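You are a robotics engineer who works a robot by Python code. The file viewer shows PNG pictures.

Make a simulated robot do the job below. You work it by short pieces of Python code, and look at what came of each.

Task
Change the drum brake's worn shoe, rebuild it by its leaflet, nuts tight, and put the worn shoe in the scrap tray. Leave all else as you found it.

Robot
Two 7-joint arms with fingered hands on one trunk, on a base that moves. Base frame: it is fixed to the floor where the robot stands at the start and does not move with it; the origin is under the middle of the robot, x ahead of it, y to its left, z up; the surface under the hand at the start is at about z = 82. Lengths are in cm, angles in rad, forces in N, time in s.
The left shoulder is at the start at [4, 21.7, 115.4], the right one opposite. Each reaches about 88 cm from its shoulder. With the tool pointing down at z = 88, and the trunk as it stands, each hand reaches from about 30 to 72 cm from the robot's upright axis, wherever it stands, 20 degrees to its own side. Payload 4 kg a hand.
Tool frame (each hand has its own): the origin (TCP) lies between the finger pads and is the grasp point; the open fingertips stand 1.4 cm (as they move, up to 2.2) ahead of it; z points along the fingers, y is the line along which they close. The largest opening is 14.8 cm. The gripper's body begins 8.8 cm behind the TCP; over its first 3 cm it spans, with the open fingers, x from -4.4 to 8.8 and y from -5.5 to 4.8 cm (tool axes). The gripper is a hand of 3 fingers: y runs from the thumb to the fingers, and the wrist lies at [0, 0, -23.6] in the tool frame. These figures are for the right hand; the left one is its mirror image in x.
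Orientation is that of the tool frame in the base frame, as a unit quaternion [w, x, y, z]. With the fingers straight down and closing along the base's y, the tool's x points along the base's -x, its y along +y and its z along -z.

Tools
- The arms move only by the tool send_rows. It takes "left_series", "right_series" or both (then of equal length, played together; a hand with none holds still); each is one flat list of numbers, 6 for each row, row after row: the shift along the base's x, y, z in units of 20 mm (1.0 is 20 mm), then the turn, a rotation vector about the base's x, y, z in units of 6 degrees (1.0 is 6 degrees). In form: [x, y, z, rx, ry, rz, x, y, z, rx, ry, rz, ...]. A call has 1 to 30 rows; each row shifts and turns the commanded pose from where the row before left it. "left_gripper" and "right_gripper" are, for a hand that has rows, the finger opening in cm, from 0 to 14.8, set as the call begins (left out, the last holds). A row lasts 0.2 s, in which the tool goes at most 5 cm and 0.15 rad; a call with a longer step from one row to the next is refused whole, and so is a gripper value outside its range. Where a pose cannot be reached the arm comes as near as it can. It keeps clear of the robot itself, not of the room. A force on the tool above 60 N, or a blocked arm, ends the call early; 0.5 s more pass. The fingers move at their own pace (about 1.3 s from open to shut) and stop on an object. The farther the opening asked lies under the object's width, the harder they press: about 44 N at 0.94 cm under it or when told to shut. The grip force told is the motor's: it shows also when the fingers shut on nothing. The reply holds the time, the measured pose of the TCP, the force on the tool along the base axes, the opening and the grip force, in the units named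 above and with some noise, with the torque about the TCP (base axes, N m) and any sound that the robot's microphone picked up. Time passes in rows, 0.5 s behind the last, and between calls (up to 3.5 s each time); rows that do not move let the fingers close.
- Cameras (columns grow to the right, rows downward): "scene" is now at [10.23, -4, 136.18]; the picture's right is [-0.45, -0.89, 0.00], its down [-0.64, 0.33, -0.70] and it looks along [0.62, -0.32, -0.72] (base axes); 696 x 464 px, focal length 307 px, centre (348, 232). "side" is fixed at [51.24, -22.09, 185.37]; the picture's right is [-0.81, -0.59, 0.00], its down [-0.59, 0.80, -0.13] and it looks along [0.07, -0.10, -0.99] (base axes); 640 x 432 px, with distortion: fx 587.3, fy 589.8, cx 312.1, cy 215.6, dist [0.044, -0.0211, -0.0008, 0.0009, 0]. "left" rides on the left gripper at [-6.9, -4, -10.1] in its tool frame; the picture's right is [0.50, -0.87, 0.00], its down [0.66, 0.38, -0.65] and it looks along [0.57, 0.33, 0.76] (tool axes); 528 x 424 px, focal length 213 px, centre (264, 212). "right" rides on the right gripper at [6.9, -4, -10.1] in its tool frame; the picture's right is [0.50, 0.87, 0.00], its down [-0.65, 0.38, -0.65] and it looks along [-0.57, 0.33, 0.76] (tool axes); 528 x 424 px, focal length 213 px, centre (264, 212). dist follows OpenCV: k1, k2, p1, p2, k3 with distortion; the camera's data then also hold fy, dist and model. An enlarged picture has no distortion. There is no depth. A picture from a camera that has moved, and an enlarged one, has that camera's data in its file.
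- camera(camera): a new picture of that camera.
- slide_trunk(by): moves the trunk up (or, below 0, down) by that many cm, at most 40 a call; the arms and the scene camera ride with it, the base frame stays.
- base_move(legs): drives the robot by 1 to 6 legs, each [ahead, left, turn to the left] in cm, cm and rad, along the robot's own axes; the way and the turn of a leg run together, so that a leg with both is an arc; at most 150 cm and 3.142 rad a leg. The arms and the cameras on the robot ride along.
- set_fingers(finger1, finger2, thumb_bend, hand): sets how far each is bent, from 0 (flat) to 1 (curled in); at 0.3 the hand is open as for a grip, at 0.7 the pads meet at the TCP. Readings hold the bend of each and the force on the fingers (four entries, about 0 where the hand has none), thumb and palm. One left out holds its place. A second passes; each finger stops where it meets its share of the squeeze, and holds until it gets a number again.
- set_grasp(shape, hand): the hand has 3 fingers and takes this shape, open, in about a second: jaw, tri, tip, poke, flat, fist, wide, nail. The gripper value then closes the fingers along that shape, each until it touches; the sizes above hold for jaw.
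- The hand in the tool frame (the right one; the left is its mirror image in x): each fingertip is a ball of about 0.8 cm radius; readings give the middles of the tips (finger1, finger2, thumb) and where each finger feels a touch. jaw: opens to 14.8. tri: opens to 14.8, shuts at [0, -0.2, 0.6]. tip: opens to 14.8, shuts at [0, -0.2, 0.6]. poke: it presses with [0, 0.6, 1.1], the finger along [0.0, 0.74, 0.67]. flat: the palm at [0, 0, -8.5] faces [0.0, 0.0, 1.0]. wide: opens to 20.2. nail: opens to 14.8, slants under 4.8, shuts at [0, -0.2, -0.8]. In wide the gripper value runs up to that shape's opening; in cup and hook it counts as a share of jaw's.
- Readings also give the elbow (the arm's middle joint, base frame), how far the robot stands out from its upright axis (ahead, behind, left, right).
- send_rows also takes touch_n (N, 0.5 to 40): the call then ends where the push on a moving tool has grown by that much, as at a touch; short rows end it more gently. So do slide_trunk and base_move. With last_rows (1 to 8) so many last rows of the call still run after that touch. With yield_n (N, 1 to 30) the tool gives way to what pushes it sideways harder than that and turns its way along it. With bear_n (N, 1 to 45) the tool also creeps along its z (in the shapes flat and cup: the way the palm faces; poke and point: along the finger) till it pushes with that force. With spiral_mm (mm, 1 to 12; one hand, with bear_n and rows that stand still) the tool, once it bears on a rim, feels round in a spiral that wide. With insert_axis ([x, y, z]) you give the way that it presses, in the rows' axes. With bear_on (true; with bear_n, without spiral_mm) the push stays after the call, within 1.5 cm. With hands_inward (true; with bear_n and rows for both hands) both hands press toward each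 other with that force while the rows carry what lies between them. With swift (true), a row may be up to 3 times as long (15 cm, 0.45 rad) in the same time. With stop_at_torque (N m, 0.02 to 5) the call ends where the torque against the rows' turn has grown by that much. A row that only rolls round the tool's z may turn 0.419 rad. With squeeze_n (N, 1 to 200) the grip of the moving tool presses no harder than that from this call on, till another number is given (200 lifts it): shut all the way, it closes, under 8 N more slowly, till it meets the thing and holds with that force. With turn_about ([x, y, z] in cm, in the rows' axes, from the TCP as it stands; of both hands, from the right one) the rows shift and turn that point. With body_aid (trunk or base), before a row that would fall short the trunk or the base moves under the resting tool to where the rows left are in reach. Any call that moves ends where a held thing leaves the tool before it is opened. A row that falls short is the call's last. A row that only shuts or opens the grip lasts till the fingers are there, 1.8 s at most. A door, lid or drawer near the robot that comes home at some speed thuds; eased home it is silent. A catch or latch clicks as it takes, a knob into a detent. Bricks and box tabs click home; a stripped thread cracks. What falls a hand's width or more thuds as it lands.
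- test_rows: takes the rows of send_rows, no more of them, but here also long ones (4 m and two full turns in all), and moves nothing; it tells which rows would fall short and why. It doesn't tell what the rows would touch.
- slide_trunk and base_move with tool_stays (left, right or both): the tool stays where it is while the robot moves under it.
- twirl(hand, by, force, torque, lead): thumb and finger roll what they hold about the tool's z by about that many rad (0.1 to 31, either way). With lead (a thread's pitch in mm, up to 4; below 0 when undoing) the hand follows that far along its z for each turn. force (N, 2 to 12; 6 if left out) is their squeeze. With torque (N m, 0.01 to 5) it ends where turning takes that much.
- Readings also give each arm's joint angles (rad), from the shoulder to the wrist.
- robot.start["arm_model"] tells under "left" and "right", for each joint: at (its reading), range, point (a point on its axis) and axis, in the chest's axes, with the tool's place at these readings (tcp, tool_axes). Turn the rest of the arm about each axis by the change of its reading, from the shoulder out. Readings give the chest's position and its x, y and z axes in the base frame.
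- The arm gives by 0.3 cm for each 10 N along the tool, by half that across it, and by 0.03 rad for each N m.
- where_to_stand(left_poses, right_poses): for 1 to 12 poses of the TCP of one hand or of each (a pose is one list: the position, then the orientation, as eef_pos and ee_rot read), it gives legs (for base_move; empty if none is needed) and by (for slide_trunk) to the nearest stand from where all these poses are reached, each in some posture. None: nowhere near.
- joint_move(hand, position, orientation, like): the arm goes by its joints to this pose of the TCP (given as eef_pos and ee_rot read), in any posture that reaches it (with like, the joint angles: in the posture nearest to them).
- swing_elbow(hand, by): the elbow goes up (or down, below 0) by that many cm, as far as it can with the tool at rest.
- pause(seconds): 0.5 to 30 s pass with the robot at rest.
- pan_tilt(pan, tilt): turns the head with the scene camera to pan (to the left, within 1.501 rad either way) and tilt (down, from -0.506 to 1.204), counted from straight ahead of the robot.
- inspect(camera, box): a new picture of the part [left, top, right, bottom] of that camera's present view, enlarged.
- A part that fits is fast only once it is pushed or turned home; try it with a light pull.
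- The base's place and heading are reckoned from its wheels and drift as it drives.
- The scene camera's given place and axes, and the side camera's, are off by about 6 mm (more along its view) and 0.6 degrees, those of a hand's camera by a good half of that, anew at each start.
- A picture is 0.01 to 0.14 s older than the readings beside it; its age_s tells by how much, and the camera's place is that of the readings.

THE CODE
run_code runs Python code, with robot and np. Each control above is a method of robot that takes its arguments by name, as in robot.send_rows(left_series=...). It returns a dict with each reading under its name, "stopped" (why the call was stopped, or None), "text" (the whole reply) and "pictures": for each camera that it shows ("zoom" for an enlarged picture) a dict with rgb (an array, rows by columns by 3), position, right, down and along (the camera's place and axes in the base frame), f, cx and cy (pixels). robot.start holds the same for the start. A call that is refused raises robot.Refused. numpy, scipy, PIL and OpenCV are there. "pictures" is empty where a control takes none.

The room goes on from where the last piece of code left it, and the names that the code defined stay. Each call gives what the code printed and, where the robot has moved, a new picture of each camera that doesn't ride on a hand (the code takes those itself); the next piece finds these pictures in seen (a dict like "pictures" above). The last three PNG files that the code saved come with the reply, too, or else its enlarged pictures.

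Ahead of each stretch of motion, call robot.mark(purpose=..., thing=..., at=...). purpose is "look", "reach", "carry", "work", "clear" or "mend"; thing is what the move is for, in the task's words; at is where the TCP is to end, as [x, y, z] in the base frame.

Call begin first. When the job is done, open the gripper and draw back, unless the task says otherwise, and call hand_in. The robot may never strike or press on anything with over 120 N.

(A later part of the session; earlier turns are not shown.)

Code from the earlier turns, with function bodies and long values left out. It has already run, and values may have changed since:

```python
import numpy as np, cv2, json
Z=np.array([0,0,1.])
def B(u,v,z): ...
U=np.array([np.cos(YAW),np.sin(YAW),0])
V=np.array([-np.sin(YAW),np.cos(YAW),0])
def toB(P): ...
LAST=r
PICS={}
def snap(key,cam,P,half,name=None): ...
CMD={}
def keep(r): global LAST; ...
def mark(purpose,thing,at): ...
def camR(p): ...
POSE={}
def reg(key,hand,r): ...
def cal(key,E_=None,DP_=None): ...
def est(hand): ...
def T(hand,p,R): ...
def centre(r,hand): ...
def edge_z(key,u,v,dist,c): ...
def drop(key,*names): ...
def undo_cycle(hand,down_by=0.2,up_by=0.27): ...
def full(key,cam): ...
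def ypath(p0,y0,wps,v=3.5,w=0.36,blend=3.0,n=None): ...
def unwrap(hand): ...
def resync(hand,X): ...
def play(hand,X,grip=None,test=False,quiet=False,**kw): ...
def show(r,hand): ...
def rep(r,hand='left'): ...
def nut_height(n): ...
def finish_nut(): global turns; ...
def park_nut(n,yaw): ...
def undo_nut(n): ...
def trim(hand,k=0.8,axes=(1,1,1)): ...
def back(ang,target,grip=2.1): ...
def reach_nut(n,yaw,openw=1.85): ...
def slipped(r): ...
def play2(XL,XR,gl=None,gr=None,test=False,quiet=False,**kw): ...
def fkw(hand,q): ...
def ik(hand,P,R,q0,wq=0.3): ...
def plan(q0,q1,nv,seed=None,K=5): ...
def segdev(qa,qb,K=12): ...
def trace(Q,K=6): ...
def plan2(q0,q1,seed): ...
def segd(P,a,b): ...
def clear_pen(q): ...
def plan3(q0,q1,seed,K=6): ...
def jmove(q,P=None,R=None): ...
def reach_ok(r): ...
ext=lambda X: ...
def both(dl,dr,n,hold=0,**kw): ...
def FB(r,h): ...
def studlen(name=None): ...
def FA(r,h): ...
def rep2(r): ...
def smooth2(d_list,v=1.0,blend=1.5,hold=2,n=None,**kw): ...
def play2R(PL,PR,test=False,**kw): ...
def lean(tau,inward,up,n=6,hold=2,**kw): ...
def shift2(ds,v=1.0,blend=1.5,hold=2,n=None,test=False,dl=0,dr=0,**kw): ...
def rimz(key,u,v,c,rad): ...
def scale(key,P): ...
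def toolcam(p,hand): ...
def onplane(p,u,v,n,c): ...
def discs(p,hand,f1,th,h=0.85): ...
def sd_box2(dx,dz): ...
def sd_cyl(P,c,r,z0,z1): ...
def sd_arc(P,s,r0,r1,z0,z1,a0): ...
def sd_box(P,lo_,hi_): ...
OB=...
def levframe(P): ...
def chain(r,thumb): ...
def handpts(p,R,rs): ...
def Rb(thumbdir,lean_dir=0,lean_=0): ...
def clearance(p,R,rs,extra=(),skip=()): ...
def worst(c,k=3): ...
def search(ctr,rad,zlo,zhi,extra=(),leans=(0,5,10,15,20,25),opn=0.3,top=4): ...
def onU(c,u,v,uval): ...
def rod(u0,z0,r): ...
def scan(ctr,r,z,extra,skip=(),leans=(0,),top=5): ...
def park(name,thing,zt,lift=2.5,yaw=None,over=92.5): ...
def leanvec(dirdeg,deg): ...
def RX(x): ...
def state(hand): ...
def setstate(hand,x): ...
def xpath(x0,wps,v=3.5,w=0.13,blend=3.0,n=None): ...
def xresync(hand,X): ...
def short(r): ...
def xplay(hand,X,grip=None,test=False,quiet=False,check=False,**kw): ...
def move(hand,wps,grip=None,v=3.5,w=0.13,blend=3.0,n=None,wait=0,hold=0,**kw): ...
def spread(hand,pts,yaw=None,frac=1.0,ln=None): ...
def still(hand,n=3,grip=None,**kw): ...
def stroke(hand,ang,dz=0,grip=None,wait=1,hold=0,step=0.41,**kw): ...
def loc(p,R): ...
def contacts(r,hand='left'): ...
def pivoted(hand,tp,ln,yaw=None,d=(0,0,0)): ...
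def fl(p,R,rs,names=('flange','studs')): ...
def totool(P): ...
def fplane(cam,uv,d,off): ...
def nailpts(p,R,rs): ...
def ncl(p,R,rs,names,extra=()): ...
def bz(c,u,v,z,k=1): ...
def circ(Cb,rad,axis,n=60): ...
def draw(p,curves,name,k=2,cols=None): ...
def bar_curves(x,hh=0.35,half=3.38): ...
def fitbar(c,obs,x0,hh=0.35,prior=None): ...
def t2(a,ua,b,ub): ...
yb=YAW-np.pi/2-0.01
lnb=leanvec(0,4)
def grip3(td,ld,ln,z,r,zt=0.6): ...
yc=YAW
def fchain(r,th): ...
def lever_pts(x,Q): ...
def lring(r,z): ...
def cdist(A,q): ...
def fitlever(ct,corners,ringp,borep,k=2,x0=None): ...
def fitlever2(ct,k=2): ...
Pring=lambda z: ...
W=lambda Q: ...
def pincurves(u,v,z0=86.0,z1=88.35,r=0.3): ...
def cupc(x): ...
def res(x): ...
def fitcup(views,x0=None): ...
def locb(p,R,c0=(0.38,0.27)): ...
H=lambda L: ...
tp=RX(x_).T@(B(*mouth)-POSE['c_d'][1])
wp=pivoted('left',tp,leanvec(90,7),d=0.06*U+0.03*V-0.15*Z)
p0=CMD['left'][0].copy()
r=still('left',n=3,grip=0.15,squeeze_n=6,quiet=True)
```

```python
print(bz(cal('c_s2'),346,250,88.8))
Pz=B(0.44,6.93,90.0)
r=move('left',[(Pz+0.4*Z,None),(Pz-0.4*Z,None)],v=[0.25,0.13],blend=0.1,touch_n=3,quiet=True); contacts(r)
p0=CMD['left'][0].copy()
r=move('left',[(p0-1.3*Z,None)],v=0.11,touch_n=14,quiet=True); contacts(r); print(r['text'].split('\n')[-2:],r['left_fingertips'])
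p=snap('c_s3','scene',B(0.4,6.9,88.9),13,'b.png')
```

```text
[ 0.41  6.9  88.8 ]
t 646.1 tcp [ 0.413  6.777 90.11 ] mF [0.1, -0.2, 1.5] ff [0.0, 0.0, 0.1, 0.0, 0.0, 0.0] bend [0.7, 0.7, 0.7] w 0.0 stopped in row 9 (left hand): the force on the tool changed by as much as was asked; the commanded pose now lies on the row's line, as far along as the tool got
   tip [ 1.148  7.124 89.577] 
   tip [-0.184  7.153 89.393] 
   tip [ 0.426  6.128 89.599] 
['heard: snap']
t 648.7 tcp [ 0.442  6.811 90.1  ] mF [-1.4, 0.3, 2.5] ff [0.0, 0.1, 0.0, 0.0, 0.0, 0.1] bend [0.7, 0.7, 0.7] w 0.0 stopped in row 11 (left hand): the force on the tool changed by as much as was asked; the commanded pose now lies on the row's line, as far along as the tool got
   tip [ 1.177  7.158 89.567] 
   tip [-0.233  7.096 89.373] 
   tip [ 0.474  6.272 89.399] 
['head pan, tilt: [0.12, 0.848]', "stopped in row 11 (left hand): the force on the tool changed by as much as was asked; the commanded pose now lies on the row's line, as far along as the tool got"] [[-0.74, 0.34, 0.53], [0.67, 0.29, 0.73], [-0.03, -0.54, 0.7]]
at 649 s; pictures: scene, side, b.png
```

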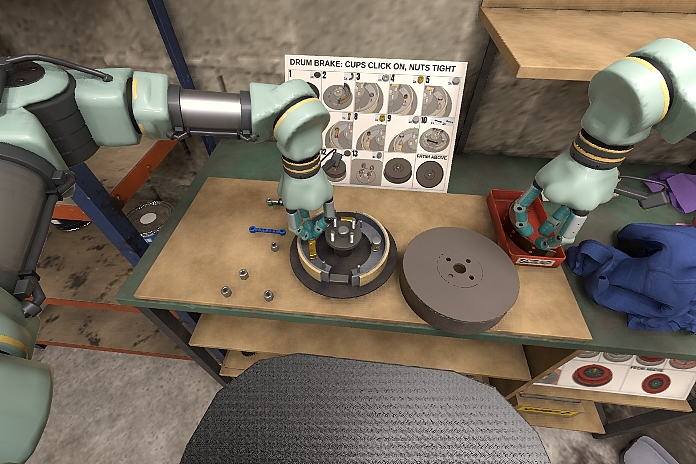

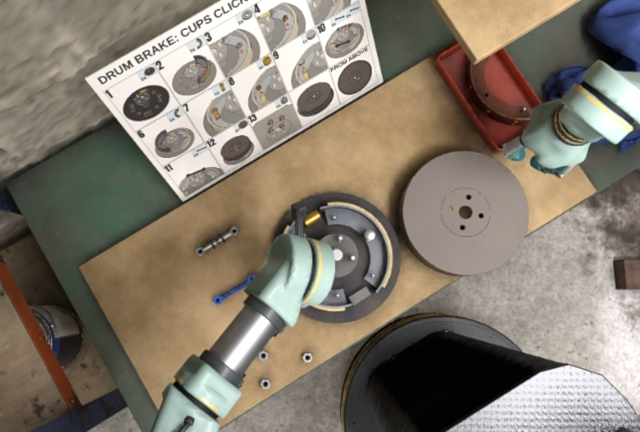

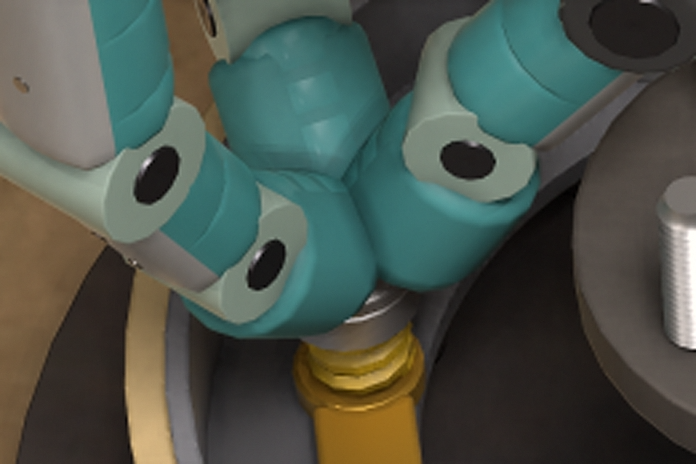

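```python
print(trim('left',0.5)); p0=CMD['left'][0].copy()
Pg=B(0.43,7.03,88.62)
mark('work','cup',Pg)
r=move('left',[(p0+0.45*Z,None)],n=1,quiet=True)
r=move('left',[(Pg+1.6*Z,None,leanvec(90,9))],grip=2.15,n=3,hold=1,quiet=True); contacts(r); print(r['left_fingertips'])
print(trim('left',1.0))
r=move('left',[(Pg+0.8*Z,None),(Pg,None)],v=[0.35,0.18],blend=0.1,touch_n=3,quiet=True); contacts(r)
r=still('left',n=3,grip=0,squeeze_n=8,quiet=True); contacts(r)
p=snap('c_s3','scene',B(0.4,6.9,88.9),13,'a.png')
p0=CMD['left'][0].copy(); F0=r['left_mean force'][2]
r=move('left',[(p0+0.6*Z,None)],v=0.06,touch_n=max(F0,0)+2.2,quiet=True); contacts(r)
p=snap('c_s4','scene',B(0.4,6.9,88.9),13,'b.png')
```

```text
[-0.025 -0.052  0.022]
t 650.4 tcp [ 0.451  6.922 90.2  ] mF [0.4, 0.5, 0.0] ff [0.0, 0.0, 0.0, 0.0, 0.0, 0.0] bend [0.65, 0.64, 0.64] w 2.12 
   tip [ 1.988  7.662 89.44 ] 
   tip [-1.164  7.861 89.431] 
   tip [ 0.505  5.076 89.893] 
[[-1.55, 0.83, 0.63], [1.6, 1.06, 0.63], [-0.04, -1.78, 0.58]]
[ 0.058 -0.046  0.023]
t 652.6 tcp [ 0.349  6.934 88.82 ] mF [0.9, 2.2, 1.0] ff [0.0, 0.9, 0.0, 0.0, 2.3, 0.1] bend [0.64, 0.65, 0.64] w 2.12 stopped in row 8 (left hand): the force on the tool changed by as much as was asked; the commanded pose now lies on the row's line, as far along as the tool got
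   tip [ 1.886  7.67  88.055] 
   tip [-1.313  7.561 88.085] touch [-1.552  8.356 87.88 ] dir [-0.239  0.795 -0.205] below 14
   tip [ 0.362  5.201 88.547] 
t 653.7 tcp [ 0.352  6.925 88.78 ] mF [0.02, -0.15, 0.5] ff [6.1, 4.1, 0.0, 0.0, 6.5, 0.0] bend [0.66, 0.67, 0.67] w 1.3 
   tip [ 1.68   7.614 88.045] touch [ 1.192  7.385 88.105] dir [-0.487 -0.228  0.06 ] below -6
   tip [-0.878  7.54  88.258] touch [-0.318  7.379 88.097] dir [ 0.56  -0.161 -0.161] below 15
   tip [ 0.392  5.456 88.442] touch [ 0.347  5.891 88.314] dir [-0.045  0.435 -0.128] below 16
t 655.6 tcp [ 0.404  6.957 89.24 ] mF [-0.3, -1.2, 1.4] ff [7.8, 5.7, 0.1, 0.0, 8.2, 0.1] bend [0.66, 0.67, 0.67] w 1.24 stopped in row 7 (left hand): the force on the tool changed by as much as was asked; the commanded pose now lies on the row's line, as far along as the tool got
   tip [ 1.732  7.644 88.504] touch [ 1.293  7.407 88.443] dir [-0.438 -0.237 -0.061] below 7
   tip [-0.866  7.473 88.55 ] touch [-0.296  7.306 88.481] dir [ 0.571 -0.167 -0.069] below 7
   tip [ 0.353  5.68  88.976] touch [ 0.446  6.014 88.457] dir [ 0.092  0.334 -0.519] below 56
at 656 s; pictures: scene, side, a.png, b.png
```

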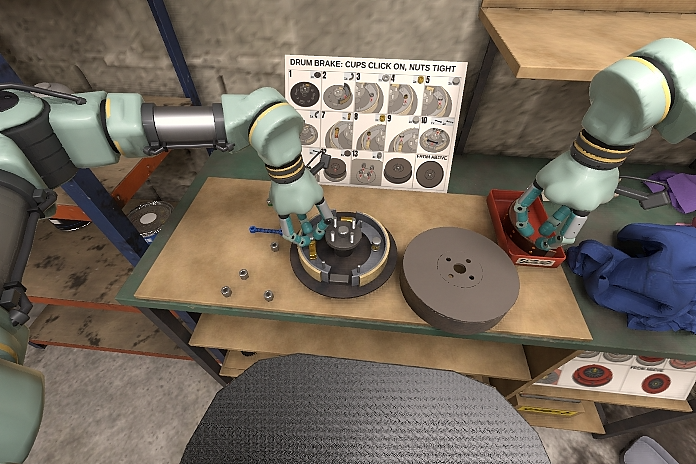

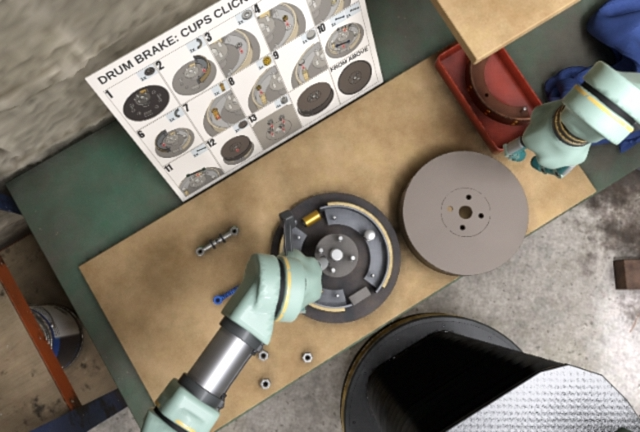

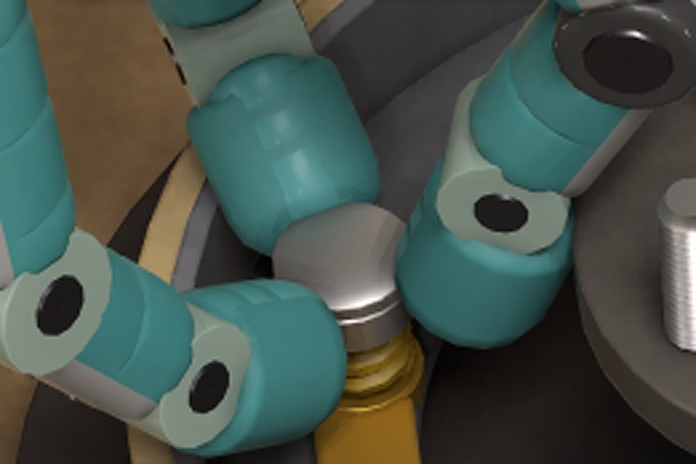

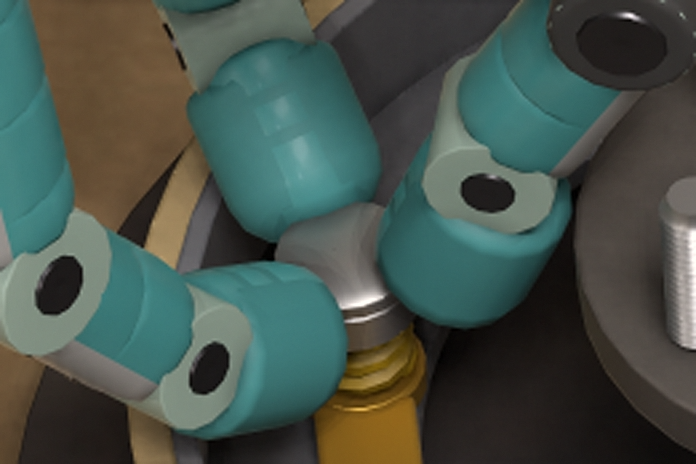

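```python
p0=CMD['left'][0].copy()
mark('clear','cup',p0+2.5*Z)
Pb=B(5.2,17.9,83.35)
X=xpath(state('left'),[(p0+1.6*Z+0.1*V,None),(B(1.5,10.5,92.5),yc-0.4,leanvec(70,6)),(B(4.8,16.5,91.3),yb,lnb)],v=[0.6,2,2],w=0.14,blend=0.8)
r=xplay('left',[state('left')]+X,grip=2.5,squeeze_n=200,check=True,quiet=True); contacts(r)
mark('reach','blue spring',Pb)
r=keep(robot.set_grasp(shape='nail',hand='left'))
p=snap('b_d0','left',B(4.75,17.9,84.2),70,'a.png'); reg('b_d0','left',LAST)
r=move('left',[(Pb+2.0*Z,None)],grip=2.4,v=1.3,wait=3,quiet=True); contacts(r); print(r['left_fingertips'])
print(trim('left'))
p=snap('b_d','left',B(4.75,17.9,84.2),85,'c.png'); reg('b_d','left',LAST); print(toB(POSE['b_d'][1]))
p=snap('m_scene','scene',B(0.4,2,87.5),52,'b.png')
p=snap('m_side','side',B(0.4,1,88),80,'a.png')
```

```text
t 660.6 tcp [ 4.723 16.417 91.05 ] mF [-0.9, 1.0, 0.6] ff [0.0, 0.1, 0.0, 0.1, 0.1, 0.0] bend [0.63, 0.63, 0.64] w 2.44 
   tip [ 5.693 14.621 90.374] 
   tip [ 5.772 18.182 90.413] 
   tip [ 2.586 16.409 90.616] 
t 666.0 tcp [ 5.061 17.947 85.12 ] mF [0.4, -0.9, -0.7] ff [0.0, 0.0, 0.0, 0.0, 0.1, 0.0] bend [0.7, 0.69, 0.57] w 2.35 
   tip [ 6.094 16.25  85.854] 
   tip [ 6.083 19.69  85.879] 
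   tip [ 3.125 17.898 86.055] 
[[-1.7, 0.97, -0.81], [1.74, 0.97, -0.83], [-0.04, -2.0, -0.79]]
[-0.056  0.095 -0.158]
[ 5.09  17.984 85.152]
at 666 s; pictures: scene, side, c.png, b.png, a.png
```

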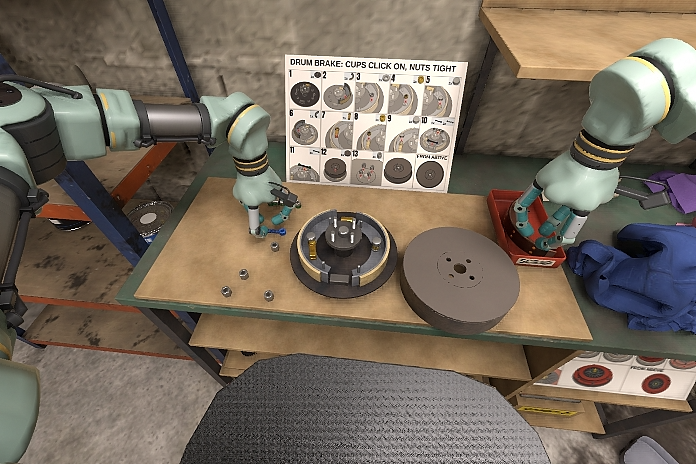

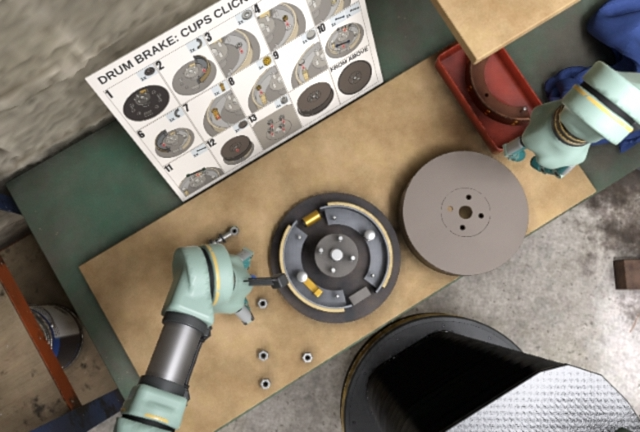

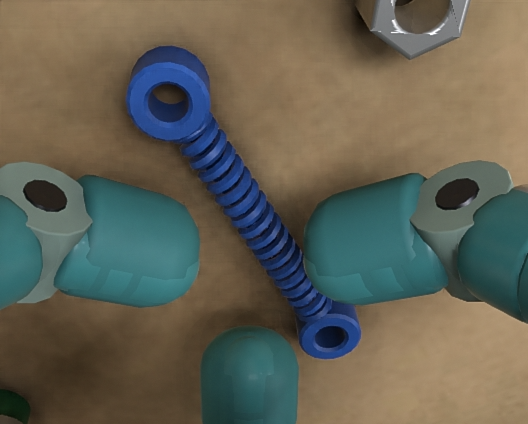

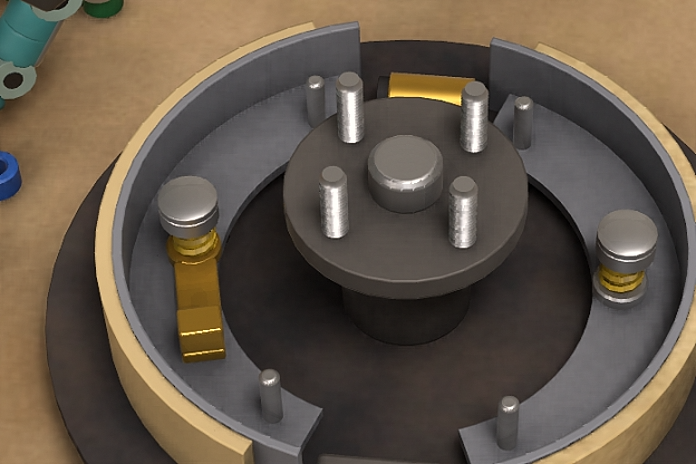

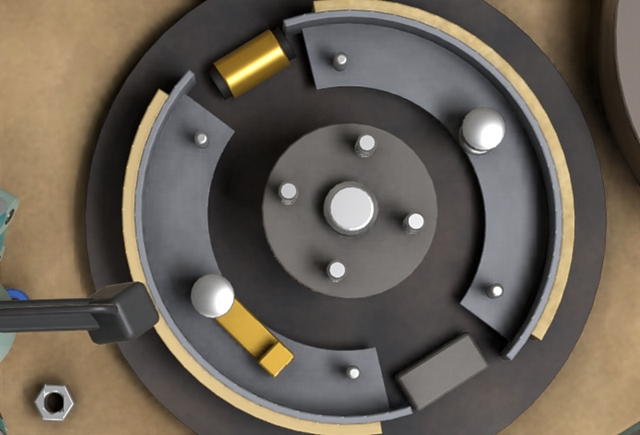

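```python
import inspect as _i
for k in ['m_scene','m_side','b_d']: print(k,k in PICS, PICS[k]['rgb'].shape if k in PICS else '')
sc=cal('m_scene') if 'm_scene' in PICS else None
sd=cal('m_side')
for n,a,b in [('FL',(316,81),(201,139)),('FR',(524,101),(341,61)),('NL',(269,376),(353,373)),('NR',(509,403),(496,290))]:
    print(n,t2(sc,a,sd,b), bz(sc,*a,87.95), bz(sd,*b,87.95))
c=cal('b_d')
for z in (83.0,83.2,83.4):
    print(z,bz(c,167,102,z),bz(c,329,337,z))
p,R=est('left'); print(toB(p))
from PIL import Image
Image.fromarray(PICS['b_d']['rgb']).resize((1056,848)).save('a.png')
Image.fromarray(PICS['m_scene']['rgb']).save('b.png')
Image.fromarray(PICS['m_side']['rgb']).save('c.png')
```

```text
m_scene True (464, 696, 3)
m_side True (435, 640, 3)
b_d True (424, 528, 3)
FL (array([ 6.23,  3.92, 88.04]), [0.03, 0.03]) [ 6.32  3.91 87.95] [ 6.23  3.94 87.95]
FR (array([ 5.95, -2.76, 88.1 ]), [0.02, 0.02]) [ 6.1  -2.78 87.95] [ 5.96 -2.75 87.95]
NL (array([-5.28,  3.62, 87.95]), [0.01, 0.01]) [-5.28  3.61 87.95] [-5.29  3.63 87.95]
NR (array([-5.48, -3.2 , 87.89]), [0.01, 0.01]) [-5.52 -3.21 87.95] [-5.48 -3.19 87.95]
83.0 [ 5.21 15.09 83.  ] [ 5.25 22.69 83.  ]
83.2 [ 5.15 15.02 83.2 ] [ 5.19 22.5  83.2 ]
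83.4 [ 5.1  14.96 83.4 ] [ 5.13 22.31 83.4 ]
[ 5.09  17.984 85.152]
at 666 s; pictures: a.png, b.png, c.png
```

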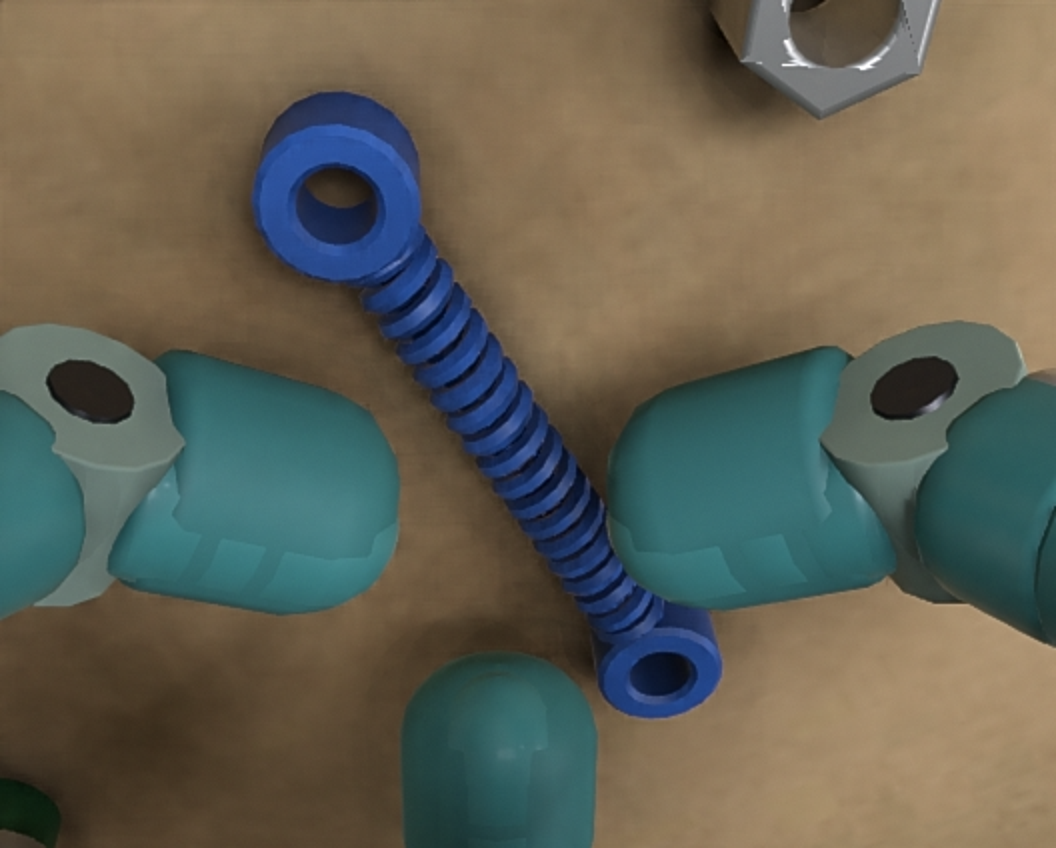

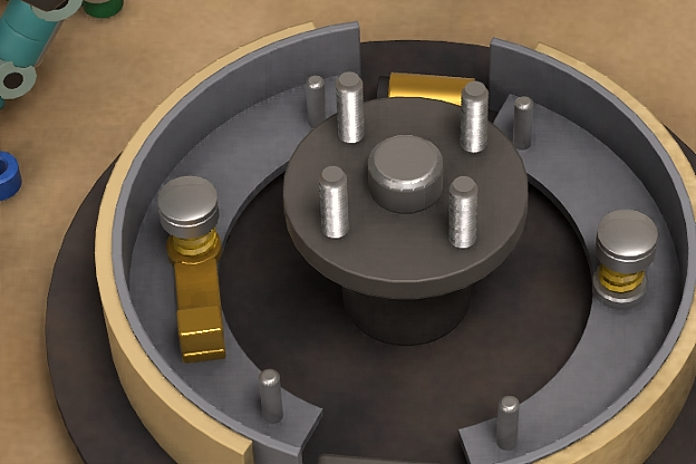

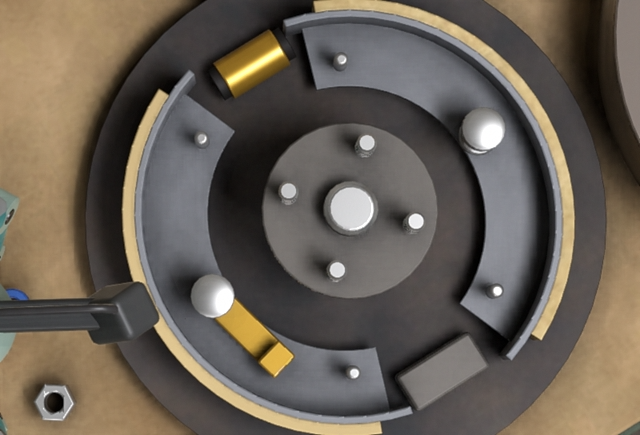

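```python
for z in (84.1,84.3,84.5):
    a,b=bz(c,167,102,z),bz(c,329,337,z); print(z,a,b,np.linalg.norm(a-b),(a+b)/2)
print(toB(Pb), yb, lnb, toB(state('left')[:3]))
```

```text
84.1 [ 4.9  14.72 84.1 ] [ 4.93 21.65 84.1 ] 6.93006493476071 [ 4.915 18.185 84.1  ]
84.3 [ 4.84 14.65 84.3 ] [ 4.87 21.46 84.3 ] 6.8100660789745655 [ 4.855 18.055 84.3  ]
84.5 [ 4.79 14.59 84.5 ] [ 4.82 21.28 84.5 ] 6.69006726423584 [ 4.805 17.935 84.5  ]
[ 5.2  17.9  83.35] -1.9677963267948966 [0.026 0.065] [ 5.112 17.967 85.192]
at 666 s; pictures: none, as the robot has not moved
```

```python
Pb=B(5.23,18.02,83.35)
mark('reach','blue spring',Pb)
r=move('left',[(Pb+0.45*Z,yb,lnb),(Pb,yb,lnb)],grip=2.2,v=[1.0,0.4],touch_n=3,squeeze_n=6,quiet=True)
contacts(r); print(toB(est('left')[0]))
full('b_e','left'); reg('b_e','left',r)
Image.fromarray(PICS['b_e']['rgb']).resize((1056,848)).save('a.png')
```

```text
t 667.4 tcp [ 5.19  18.054 83.34 ] mF [0.1, -0.1, -0.1] ff [0.0, 0.0, 0.1, 0.0, 0.0, 0.1] bend [0.7, 0.69, 0.57] w 2.33 
   tip [ 6.224 16.357 84.074] 
   tip [ 6.212 19.797 84.099] 
   tip [ 3.41  18.046 84.224] 
[ 5.159 18.011 83.259]
at 667 s; pictures: scene, side, a.png
```

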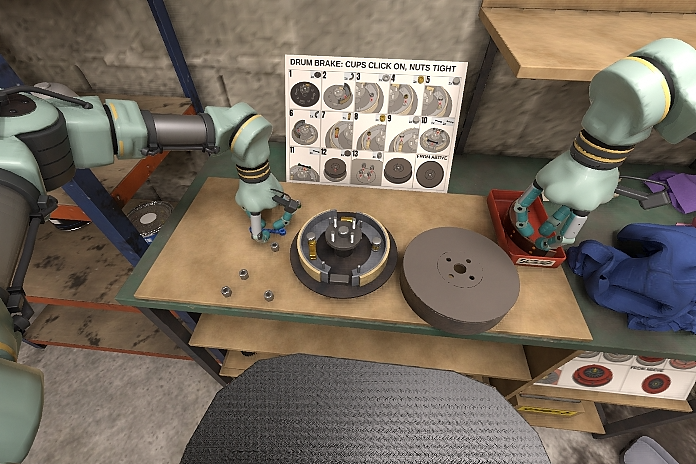

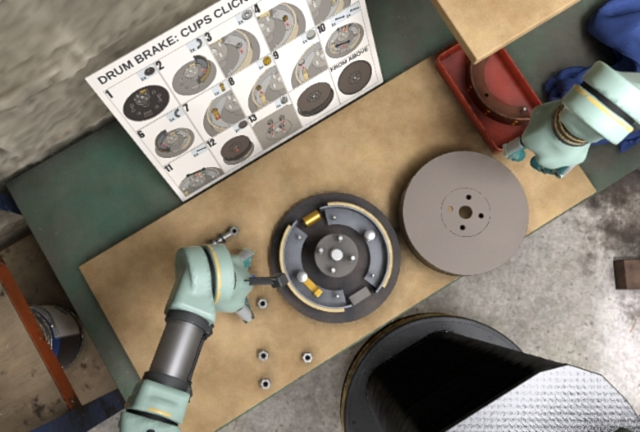

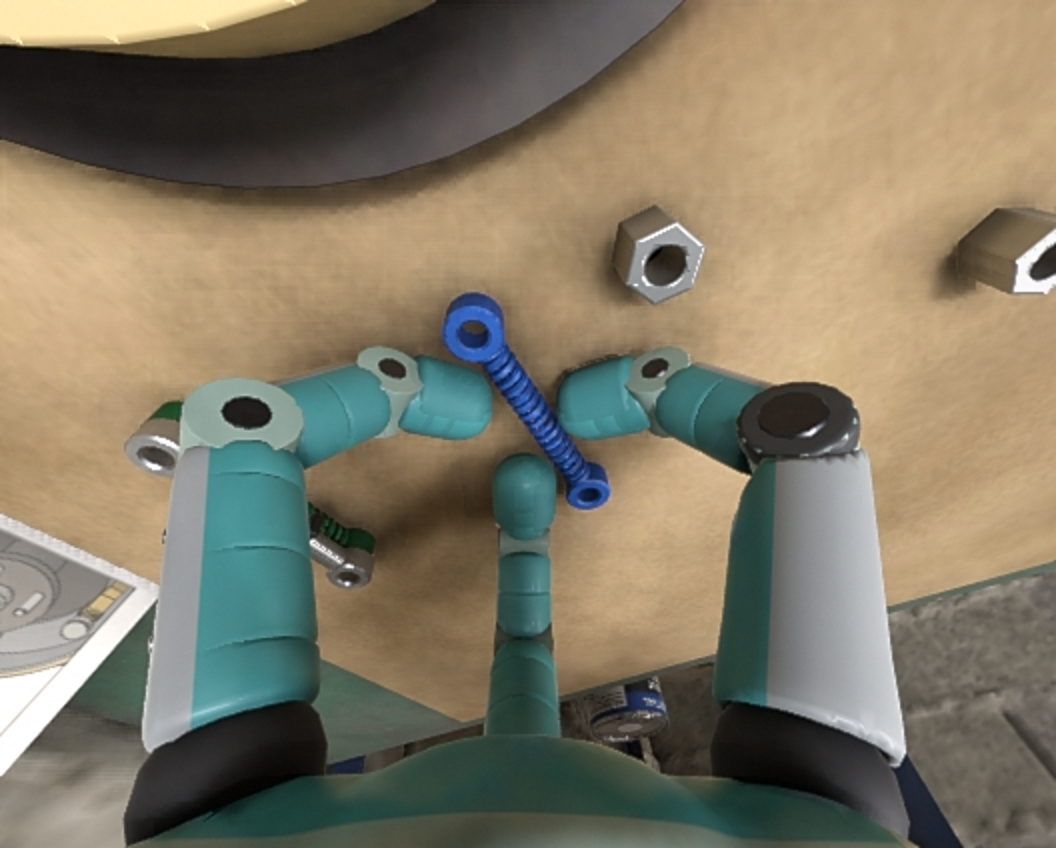

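```python
r=still('left',5,grip=0,squeeze_n=6,bear_n=2,quiet=True)
contacts(r); print(r['text'][:400]); print(toB(est('left')[0]))
snap('b_f','left',B(4.85,18.0,83.8),110); reg('b_f','left',r)
Image.fromarray(PICS['b_f']['rgb']).resize((1056,848)).save('a.png')
```

```text
t 669.4 tcp [ 5.168 18.056 83.33 ] mF [0.26, -0.47, 1.74] ff [6.0, 7.0, 0.1, 0.0, 7.3, 0.0] bend [0.74, 0.74, 0.6] w 0.61 
   tip [ 5.786 17.366 84.097] touch [ 5.358 17.806 83.597] dir [-0.428  0.439 -0.5  ] below 39
   tip [ 5.722 18.696 84.104] touch [ 5.346 18.446 83.609] dir [-0.375 -0.25  -0.495] below 48
   tip [ 3.742 18.088 84.294] touch [ 4.251 18.021 83.977] dir [ 0.509 -0.067 -0.317] below 32
time_s: 669.4
left_eef_pos: [63.0, -14.13, 83.33]
left_ee_rot: [-0.03, 0.828, 0.559, -0.019]
left_force: [-0.6, 0.0, 1.8]
left_mean force: [0.26, -0.47, 1.74]
left_wrist_torque: [0.02, 0.01, -0.01]
left_grip_width: 0.61
left_gripper_force: 6.1
left_shape: nail
left_bend: [0.74, 0.74, 0.6]
left_finger forces: [6.0, 7.0, 0.1, 0.0, 7.3, 0.0]
left_fingertips: [[-0.69, 0.56, -0.81], [0.64, 0.5, -0.81],
[ 5.138 18.018 83.246]
at 669 s; pictures: scene, side, a.png
```

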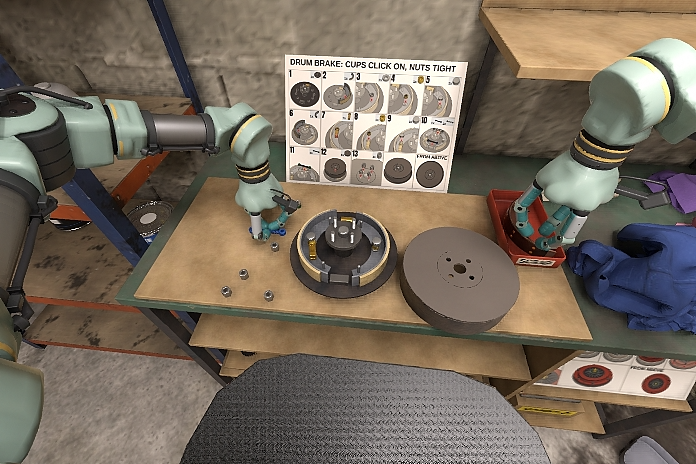

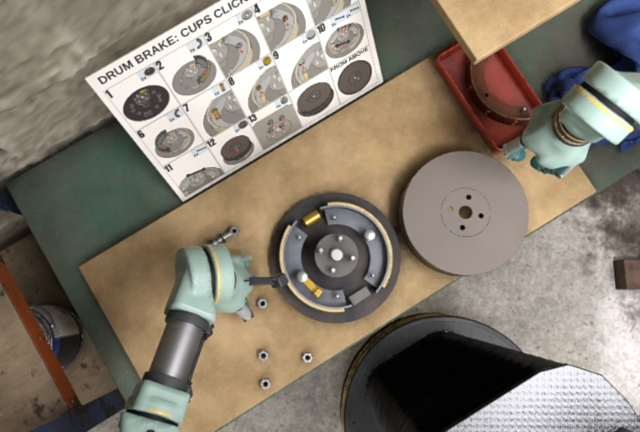

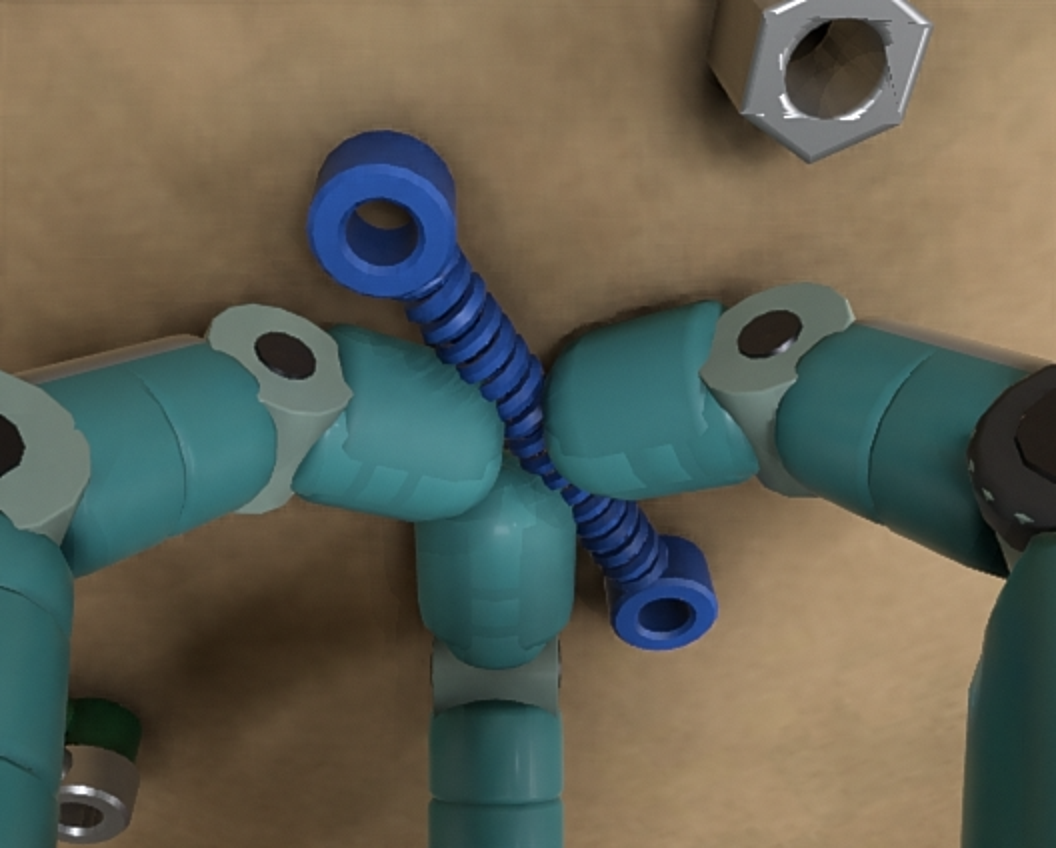

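```python
print(list(OB.keys())); rs=LAST
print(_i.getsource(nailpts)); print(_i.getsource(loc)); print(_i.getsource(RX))
c=cal('b_f')
for z in (84.2,84.3,84.4):
    a,b=bz(c,381,229,z,2),bz(c,664,616,z,2); print(z,a,b,np.linalg.norm(a-b),(a+b)/2)
Rb=RX(np.r_[0,0,0,yb,lnb])
for u,v,z in [(-5.6,0.2,91),(-5.3,0.2,90),(-5.1,0.2,89),(-5.0,0.2,88),(-5.0,0.2,87),(-5.0,0.2,86),(-4.95,0.2,85.6),(-5.5,5,91.5),(-3,10,91.5)]:
    print(u,v,z,ncl(B(u,v,z),Rb,rs,list(OB.keys())))
```

```text
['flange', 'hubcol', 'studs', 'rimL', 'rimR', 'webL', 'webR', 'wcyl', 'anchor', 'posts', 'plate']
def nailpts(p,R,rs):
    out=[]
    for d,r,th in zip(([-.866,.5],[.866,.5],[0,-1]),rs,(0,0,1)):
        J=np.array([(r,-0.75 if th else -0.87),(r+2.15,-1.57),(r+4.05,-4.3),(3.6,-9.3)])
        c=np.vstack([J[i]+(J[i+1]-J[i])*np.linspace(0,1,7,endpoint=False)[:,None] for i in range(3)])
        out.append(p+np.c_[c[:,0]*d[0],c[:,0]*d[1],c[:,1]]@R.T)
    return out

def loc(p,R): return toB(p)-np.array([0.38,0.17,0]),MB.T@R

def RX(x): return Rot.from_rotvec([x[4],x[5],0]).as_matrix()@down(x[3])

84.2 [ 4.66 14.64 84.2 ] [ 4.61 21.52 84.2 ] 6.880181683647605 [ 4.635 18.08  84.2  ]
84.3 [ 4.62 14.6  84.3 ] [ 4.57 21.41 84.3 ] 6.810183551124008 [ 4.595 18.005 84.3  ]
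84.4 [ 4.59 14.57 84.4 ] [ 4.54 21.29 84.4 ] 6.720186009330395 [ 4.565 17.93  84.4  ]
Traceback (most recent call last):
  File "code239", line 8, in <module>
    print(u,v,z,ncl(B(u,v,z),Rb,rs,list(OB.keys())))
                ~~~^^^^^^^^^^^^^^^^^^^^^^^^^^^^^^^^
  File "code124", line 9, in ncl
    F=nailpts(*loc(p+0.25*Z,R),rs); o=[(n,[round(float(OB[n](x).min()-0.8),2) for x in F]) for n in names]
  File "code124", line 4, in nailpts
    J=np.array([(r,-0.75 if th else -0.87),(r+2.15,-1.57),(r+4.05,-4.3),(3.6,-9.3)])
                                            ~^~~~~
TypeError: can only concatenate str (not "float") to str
at 669 s; pictures: none, as the robot has not moved
```

```python
rs=[np.hypot(*t[:2]) for t in LAST['left_fingertips']]; print(rs)
for u,v,z in [(-5.6,0.2,91),(-5.3,0.2,90),(-5.1,0.2,89),(-5.0,0.2,88),(-5.0,0.2,87),(-5.0,0.2,86),(-4.95,0.2,85.6),(-5.5,5,91.5),(-3,10,91.5)]:
    print(u,v,z,ncl(B(u,v,z),Rb,rs,['flange','hubcol','studs','anchor','posts','rimL','rimR']))
p,R=est('left'); BL=R.T@(B(4.59,17.98,83.85)-p); print('spring centre in tool',BL)
```

```text
[np.float64(0.8886506625215558), np.float64(0.8121576201698781), np.float64(1.4905368160498418)]
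-5.6 0.2 91 ([('flange', [1.89, 1.89, 3.49]), ('hubcol', [3.46, 3.46, 5.16]), ('studs', [1.48, 1.46, 4.66]), ('anchor', [5.52, 5.51, 5.4]), ('posts', [3.88, 3.91, 4.58]), ('rimL', [4.86, 4.23, 3.79]), ('rimR', [4.15, 4.74, 3.79])], ('palm low', np.float64(99.5)))
-5.3 0.2 90 ([('flange', [0.99, 0.99, 2.87]), ('hubcol', [2.64, 2.63, 4.53]), ('studs', [1.11, 1.06, 4.38]), ('anchor', [4.62, 4.61, 4.4]), ('posts', [3.05, 3.06, 3.78]), ('rimL', [4.39, 3.7, 3.04]), ('rimR', [3.59, 4.25, 3.03])], ('palm low', np.float64(98.5)))
-5.1 0.2 89 ([('flange', [0.37, 0.35, 2.56]), ('hubcol', [2.04, 2.03, 4.14]), ('studs', [0.94, 0.9, 4.19]), ('anchor', [3.74, 3.74, 3.4]), ('posts', [2.29, 2.29, 3.12]), ('rimL', [4.03, 3.27, 2.39]), ('rimR', [3.15, 3.87, 2.38])], ('palm low', np.float64(97.5)))
-5.0 0.2 88 ([('flange', [0.24, 0.21, 2.5]), ('hubcol', [1.79, 1.76, 4.01]), ('studs', [0.86, 0.82, 4.18]), ('anchor', [2.89, 2.88, 2.4]), ('posts', [1.64, 1.63, 2.66]), ('rimL', [3.79, 2.99, 1.82]), ('rimR', [2.85, 3.63, 1.84])], ('palm low', np.float64(96.5)))
-5.0 0.2 87 ([('flange', [0.3, 0.25, 2.79]), ('hubcol', [1.79, 1.76, 4.01]), ('studs', [0.9, 0.85, 4.45]), ('anchor', [2.08, 2.06, 1.4]), ('posts', [1.19, 1.15, 2.48]), ('rimL', [3.7, 2.88, 1.43]), ('rimR', [2.73, 3.53, 1.49])], ('palm low', np.float64(95.5)))
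-5.0 0.2 86 ([('flange', [0.45, 0.4, 3.31]), ('hubcol', [1.79, 1.76, 4.01]), ('studs', [0.97, 0.93, 4.89]), ('anchor', [1.41, 1.39, 0.4]), ('posts', [1.11, 1.05, 2.48]), ('rimL', [3.7, 2.88, 1.36]), ('rimR', [2.73, 3.53, 1.43])], ('palm low', np.float64(94.5)))
-4.95 0.2 85.6 ([('flange', [0.51, 0.45, 3.53]), ('hubcol', [1.74, 1.72, 3.96]), ('studs', [0.86, 0.83, 5.06]), ('anchor', [1.27, 1.25, 0.0]), ('posts', [1.15, 1.09, 2.47]), ('rimL', [3.73, 2.92, 1.36]), ('rimR', [2.78, 3.56, 1.44])], ('palm low', np.float64(94.1)))
-5.5 5 91.5 ([('flange', [2.42, 3.99, 4.93]), ('hubcol', [3.77, 5.67, 6.61]), ('studs', [1.41, 3.95, 5.06]), ('anchor', [6.39, 6.98, 6.56]), ('posts', [3.81, 4.14, 4.17]), ('rimL', [4.0, 3.72, 3.65]), ('rimR', [6.9, 8.49, 7.55])], ('palm low', np.float64(100.0)))
-3 10 91.5 ([('flange', [4.06, 6.94, 6.97]), ('hubcol', [5.7, 8.61, 8.65]), ('studs', [3.86, 7.57, 7.35]), ('anchor', [9.55, 10.85, 9.85]), ('posts', [6.52, 7.86, 6.92]), ('rimL', [3.67, 4.04, 4.06]), ('rimR', [11.58, 13.63, 12.4])], ('palm low', np.float64(100.0)))
spring centre in tool [-0.036 -0.589 -0.564]
at 669 s; pictures: none, as the robot has not moved
```

```python
yb2=yb-0.036; lnb2=leanvec(0,6.5)
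Rb2=RX(np.r_[0,0,0,yb2,lnb2])
def tcp_for(C,R,L): return C-R@L
Pn=tcp_for(B(-5.385,0.21,89.1),Rb2,BL); print(toB(Pn))
for dz in (1.5,0.5,0,-0.5,-1,-2): print(dz,ncl(Pn+dz*Z,Rb2,rs,['flange','studs']))
mark('carry','blue spring',Pn)
P0=state('left')[:3]
r=move('left',[(P0+2.4*Z,yb,lnb),(B(4.0,16.5,91.5),yb,lnb),(B(-4.6,8,92),yb2,lnb2),(B(-5.7,0.3,91),yb2,lnb2),(Pn-0.3*U+0.3*Z,yb2,lnb2)],v=[0.8,2.2,3,2.6,1.0],blend=2.0,quiet=True)
contacts(r); print(toB(est('left')[0]))
snap('b_g','left',B(-5.4,0.2,88.5),125); reg('b_g','left',r)
snap('b_gs','scene',B(-5.4,0.2,88.5),30); snap('b_gd','side',B(-5.4,0.2,88.5),53)
Image.fromarray(PICS['b_g']['rgb']).resize((1056,848)).save('a.png')
Image.fromarray(PICS['b_gs']['rgb']).save('b.png')
Image.fromarray(PICS['b_gd']['rgb']).save('c.png')
```

```text
[-4.862  0.219 88.473]
1.5 ([('flange', [0.63, 0.56, 2.41]), ('studs', [0.79, 0.53, 3.9])], ('palm low', np.float64(98.23)))
0.5 ([('flange', [0.17, 0.0, 2.29]), ('studs', [0.79, 0.53, 3.9])], ('palm low', np.float64(97.23)))
0 ([('flange', [0.15, -0.04, 2.29]), ('studs', [0.79, 0.53, 3.92])], ('palm low', np.float64(96.73)))
-0.5 ([('flange', [0.16, -0.05, 2.32]), ('studs', [0.79, 0.53, 3.98])], ('palm low', np.float64(96.23)))
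-1 ([('flange', [0.2, -0.04, 2.43]), ('studs', [0.8, 0.53, 4.1])], ('palm low', np.float64(95.73)))
-2 ([('flange', [0.34, 0.05, 2.86]), ('studs', [0.97, 0.71, 4.46])], ('palm low', np.float64(94.73)))
t 673.6 tcp [-5.244  0.044 88.76 ] mF [0.0, -0.8, 0.0] ff [6.0, 7.0, 0.0, 0.0, 6.9, 0.1] bend [0.74, 0.74, 0.6] w 0.59 
   tip [-4.622 -0.667 89.503] touch [-4.99  -0.295 89.073] dir [-0.368  0.372 -0.431] below 39
   tip [-4.633  0.664 89.506] touch [-5.154  0.352 89.012] dir [-0.521 -0.313 -0.494] below 39
   tip [-6.484  0.102 89.707] touch [-6.074  0.126 89.408] dir [ 0.41   0.024 -0.298] below 36
[-5.21   0.116 88.734]
at 674 s; pictures: scene, side, a.png, b.png, c.png
```

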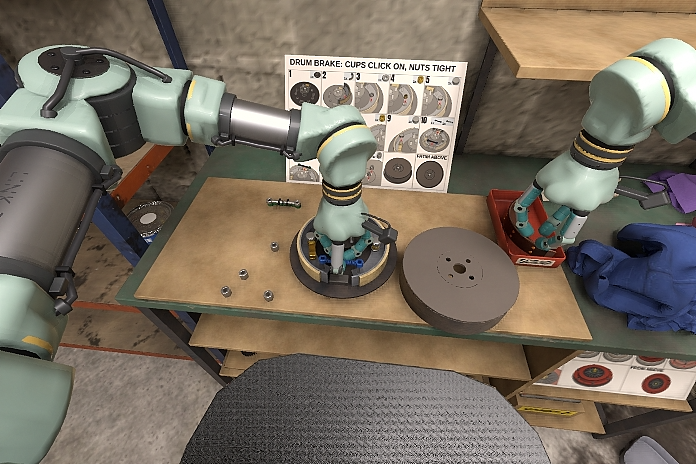

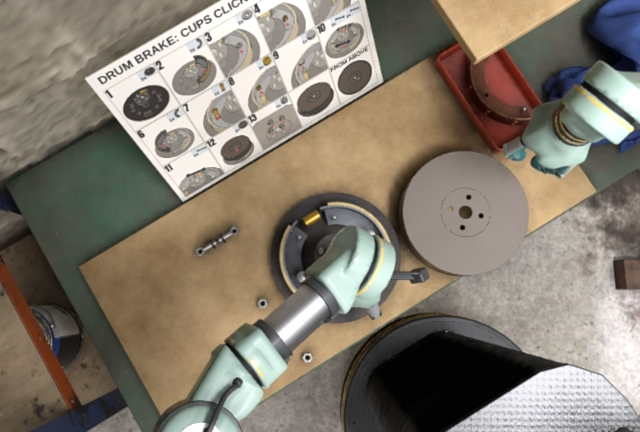

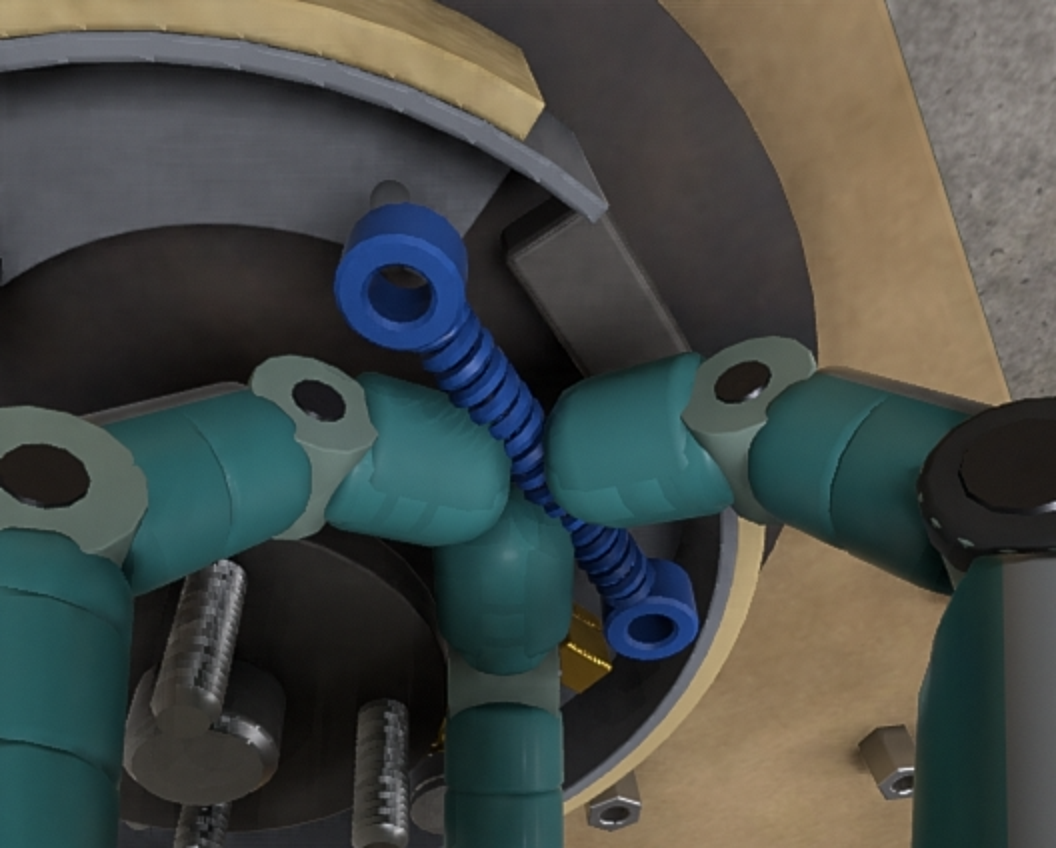

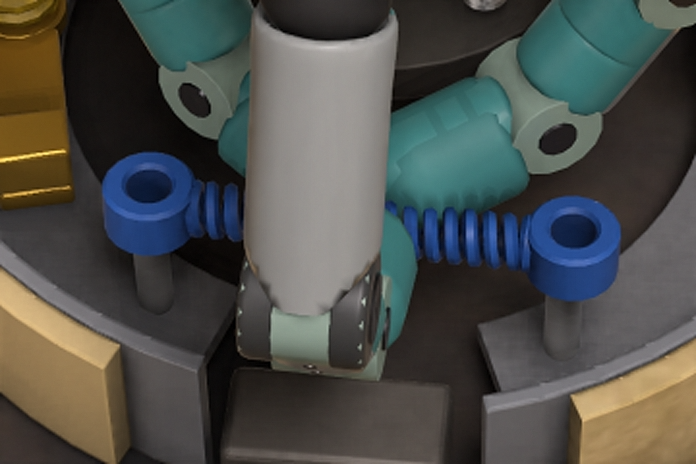

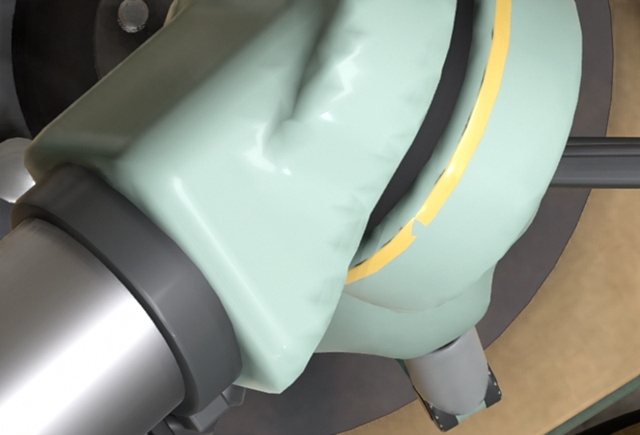

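```python
h=cal('b_g'); s=cal('b_gs')
eL=t2(s,(148,181),h,(651/2,625/2)); eR=t2(s,(574,226),h,(399/2,290/2))
print(eL,eR,np.linalg.norm(eL[0]-eR[0]))
print('post base R',t2(s,(562,348),h,(390/2,198/2)), 'L',bz(s,153,302,86.0),bz(s,562,348,86.0),bz(h,390,198,86.0,2))
p,R=POSE['b_g'][1:]
print('pred centre',toB(p+R@BL))
def post_curves(u,v): return [circ(np.array([u,v,z]),0.25,np.array([0,0,1.])) for z in (86.0,87.8)]
```

```text
(array([-5.61,  3.45, 89.8 ]), [0.01, 0.01]) (array([-5.78, -3.31, 89.81]), [0.04, 0.04]) 6.762144630219026
post base R (array([-5.44, -3.15, 85.9 ]), [0.07, 0.07]) L [-5.32  3.67 86.  ] [-5.55 -3.21 86.  ] [-5.43 -3.12 86.  ]
pred centre [-5.731  0.1   89.362]
at 674 s; pictures: none, as the robot has not moved
```

```python
p0,R0=est('left'); 
BL=R0.T@(B(-5.695,0.07,89.33)-p0)
tgt=p0+0.30*U+0.14*V-0.72*Z
P=state('left')[:3]+(tgt-p0)
r=move('left',[(P,yb2,lnb2)],v=0.5,touch_n=4,quiet=True)
contacts(r); p,R=est('left'); print(toB(p),toB(tgt),'centre',toB(p+R@BL))
snap('b_h','left',B(-5.4,0.2,88.5),125); reg('b_h','left',r)
snap('b_hs','scene',B(-5.4,0.2,88.5),30)
Image.fromarray(PICS['b_h']['rgb']).resize((1056,848)).save('a.png')
Image.fromarray(PICS['b_hs']['rgb']).save('b.png')
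```

```text
Traceback (most recent call last):
  File "code243", line 5, in <module>
    r=move('left',[(P,yb2,lnb2)],v=0.5,touch_n=4,quiet=True)
  File "code105", line 57, in move
    return xplay(hand,X,grip,check=np.linalg.norm(X[-1]-x0)>5,**kw)
  File "code105", line 50, in xplay
    r=keep(robot.send_rows(**a,**kw))
           ~~~~~~~~~~~~~~~^^^^^^^^^^
Refused: row 1 steps farther than a row can; nothing moved
at 674 s; pictures: scene, side
```

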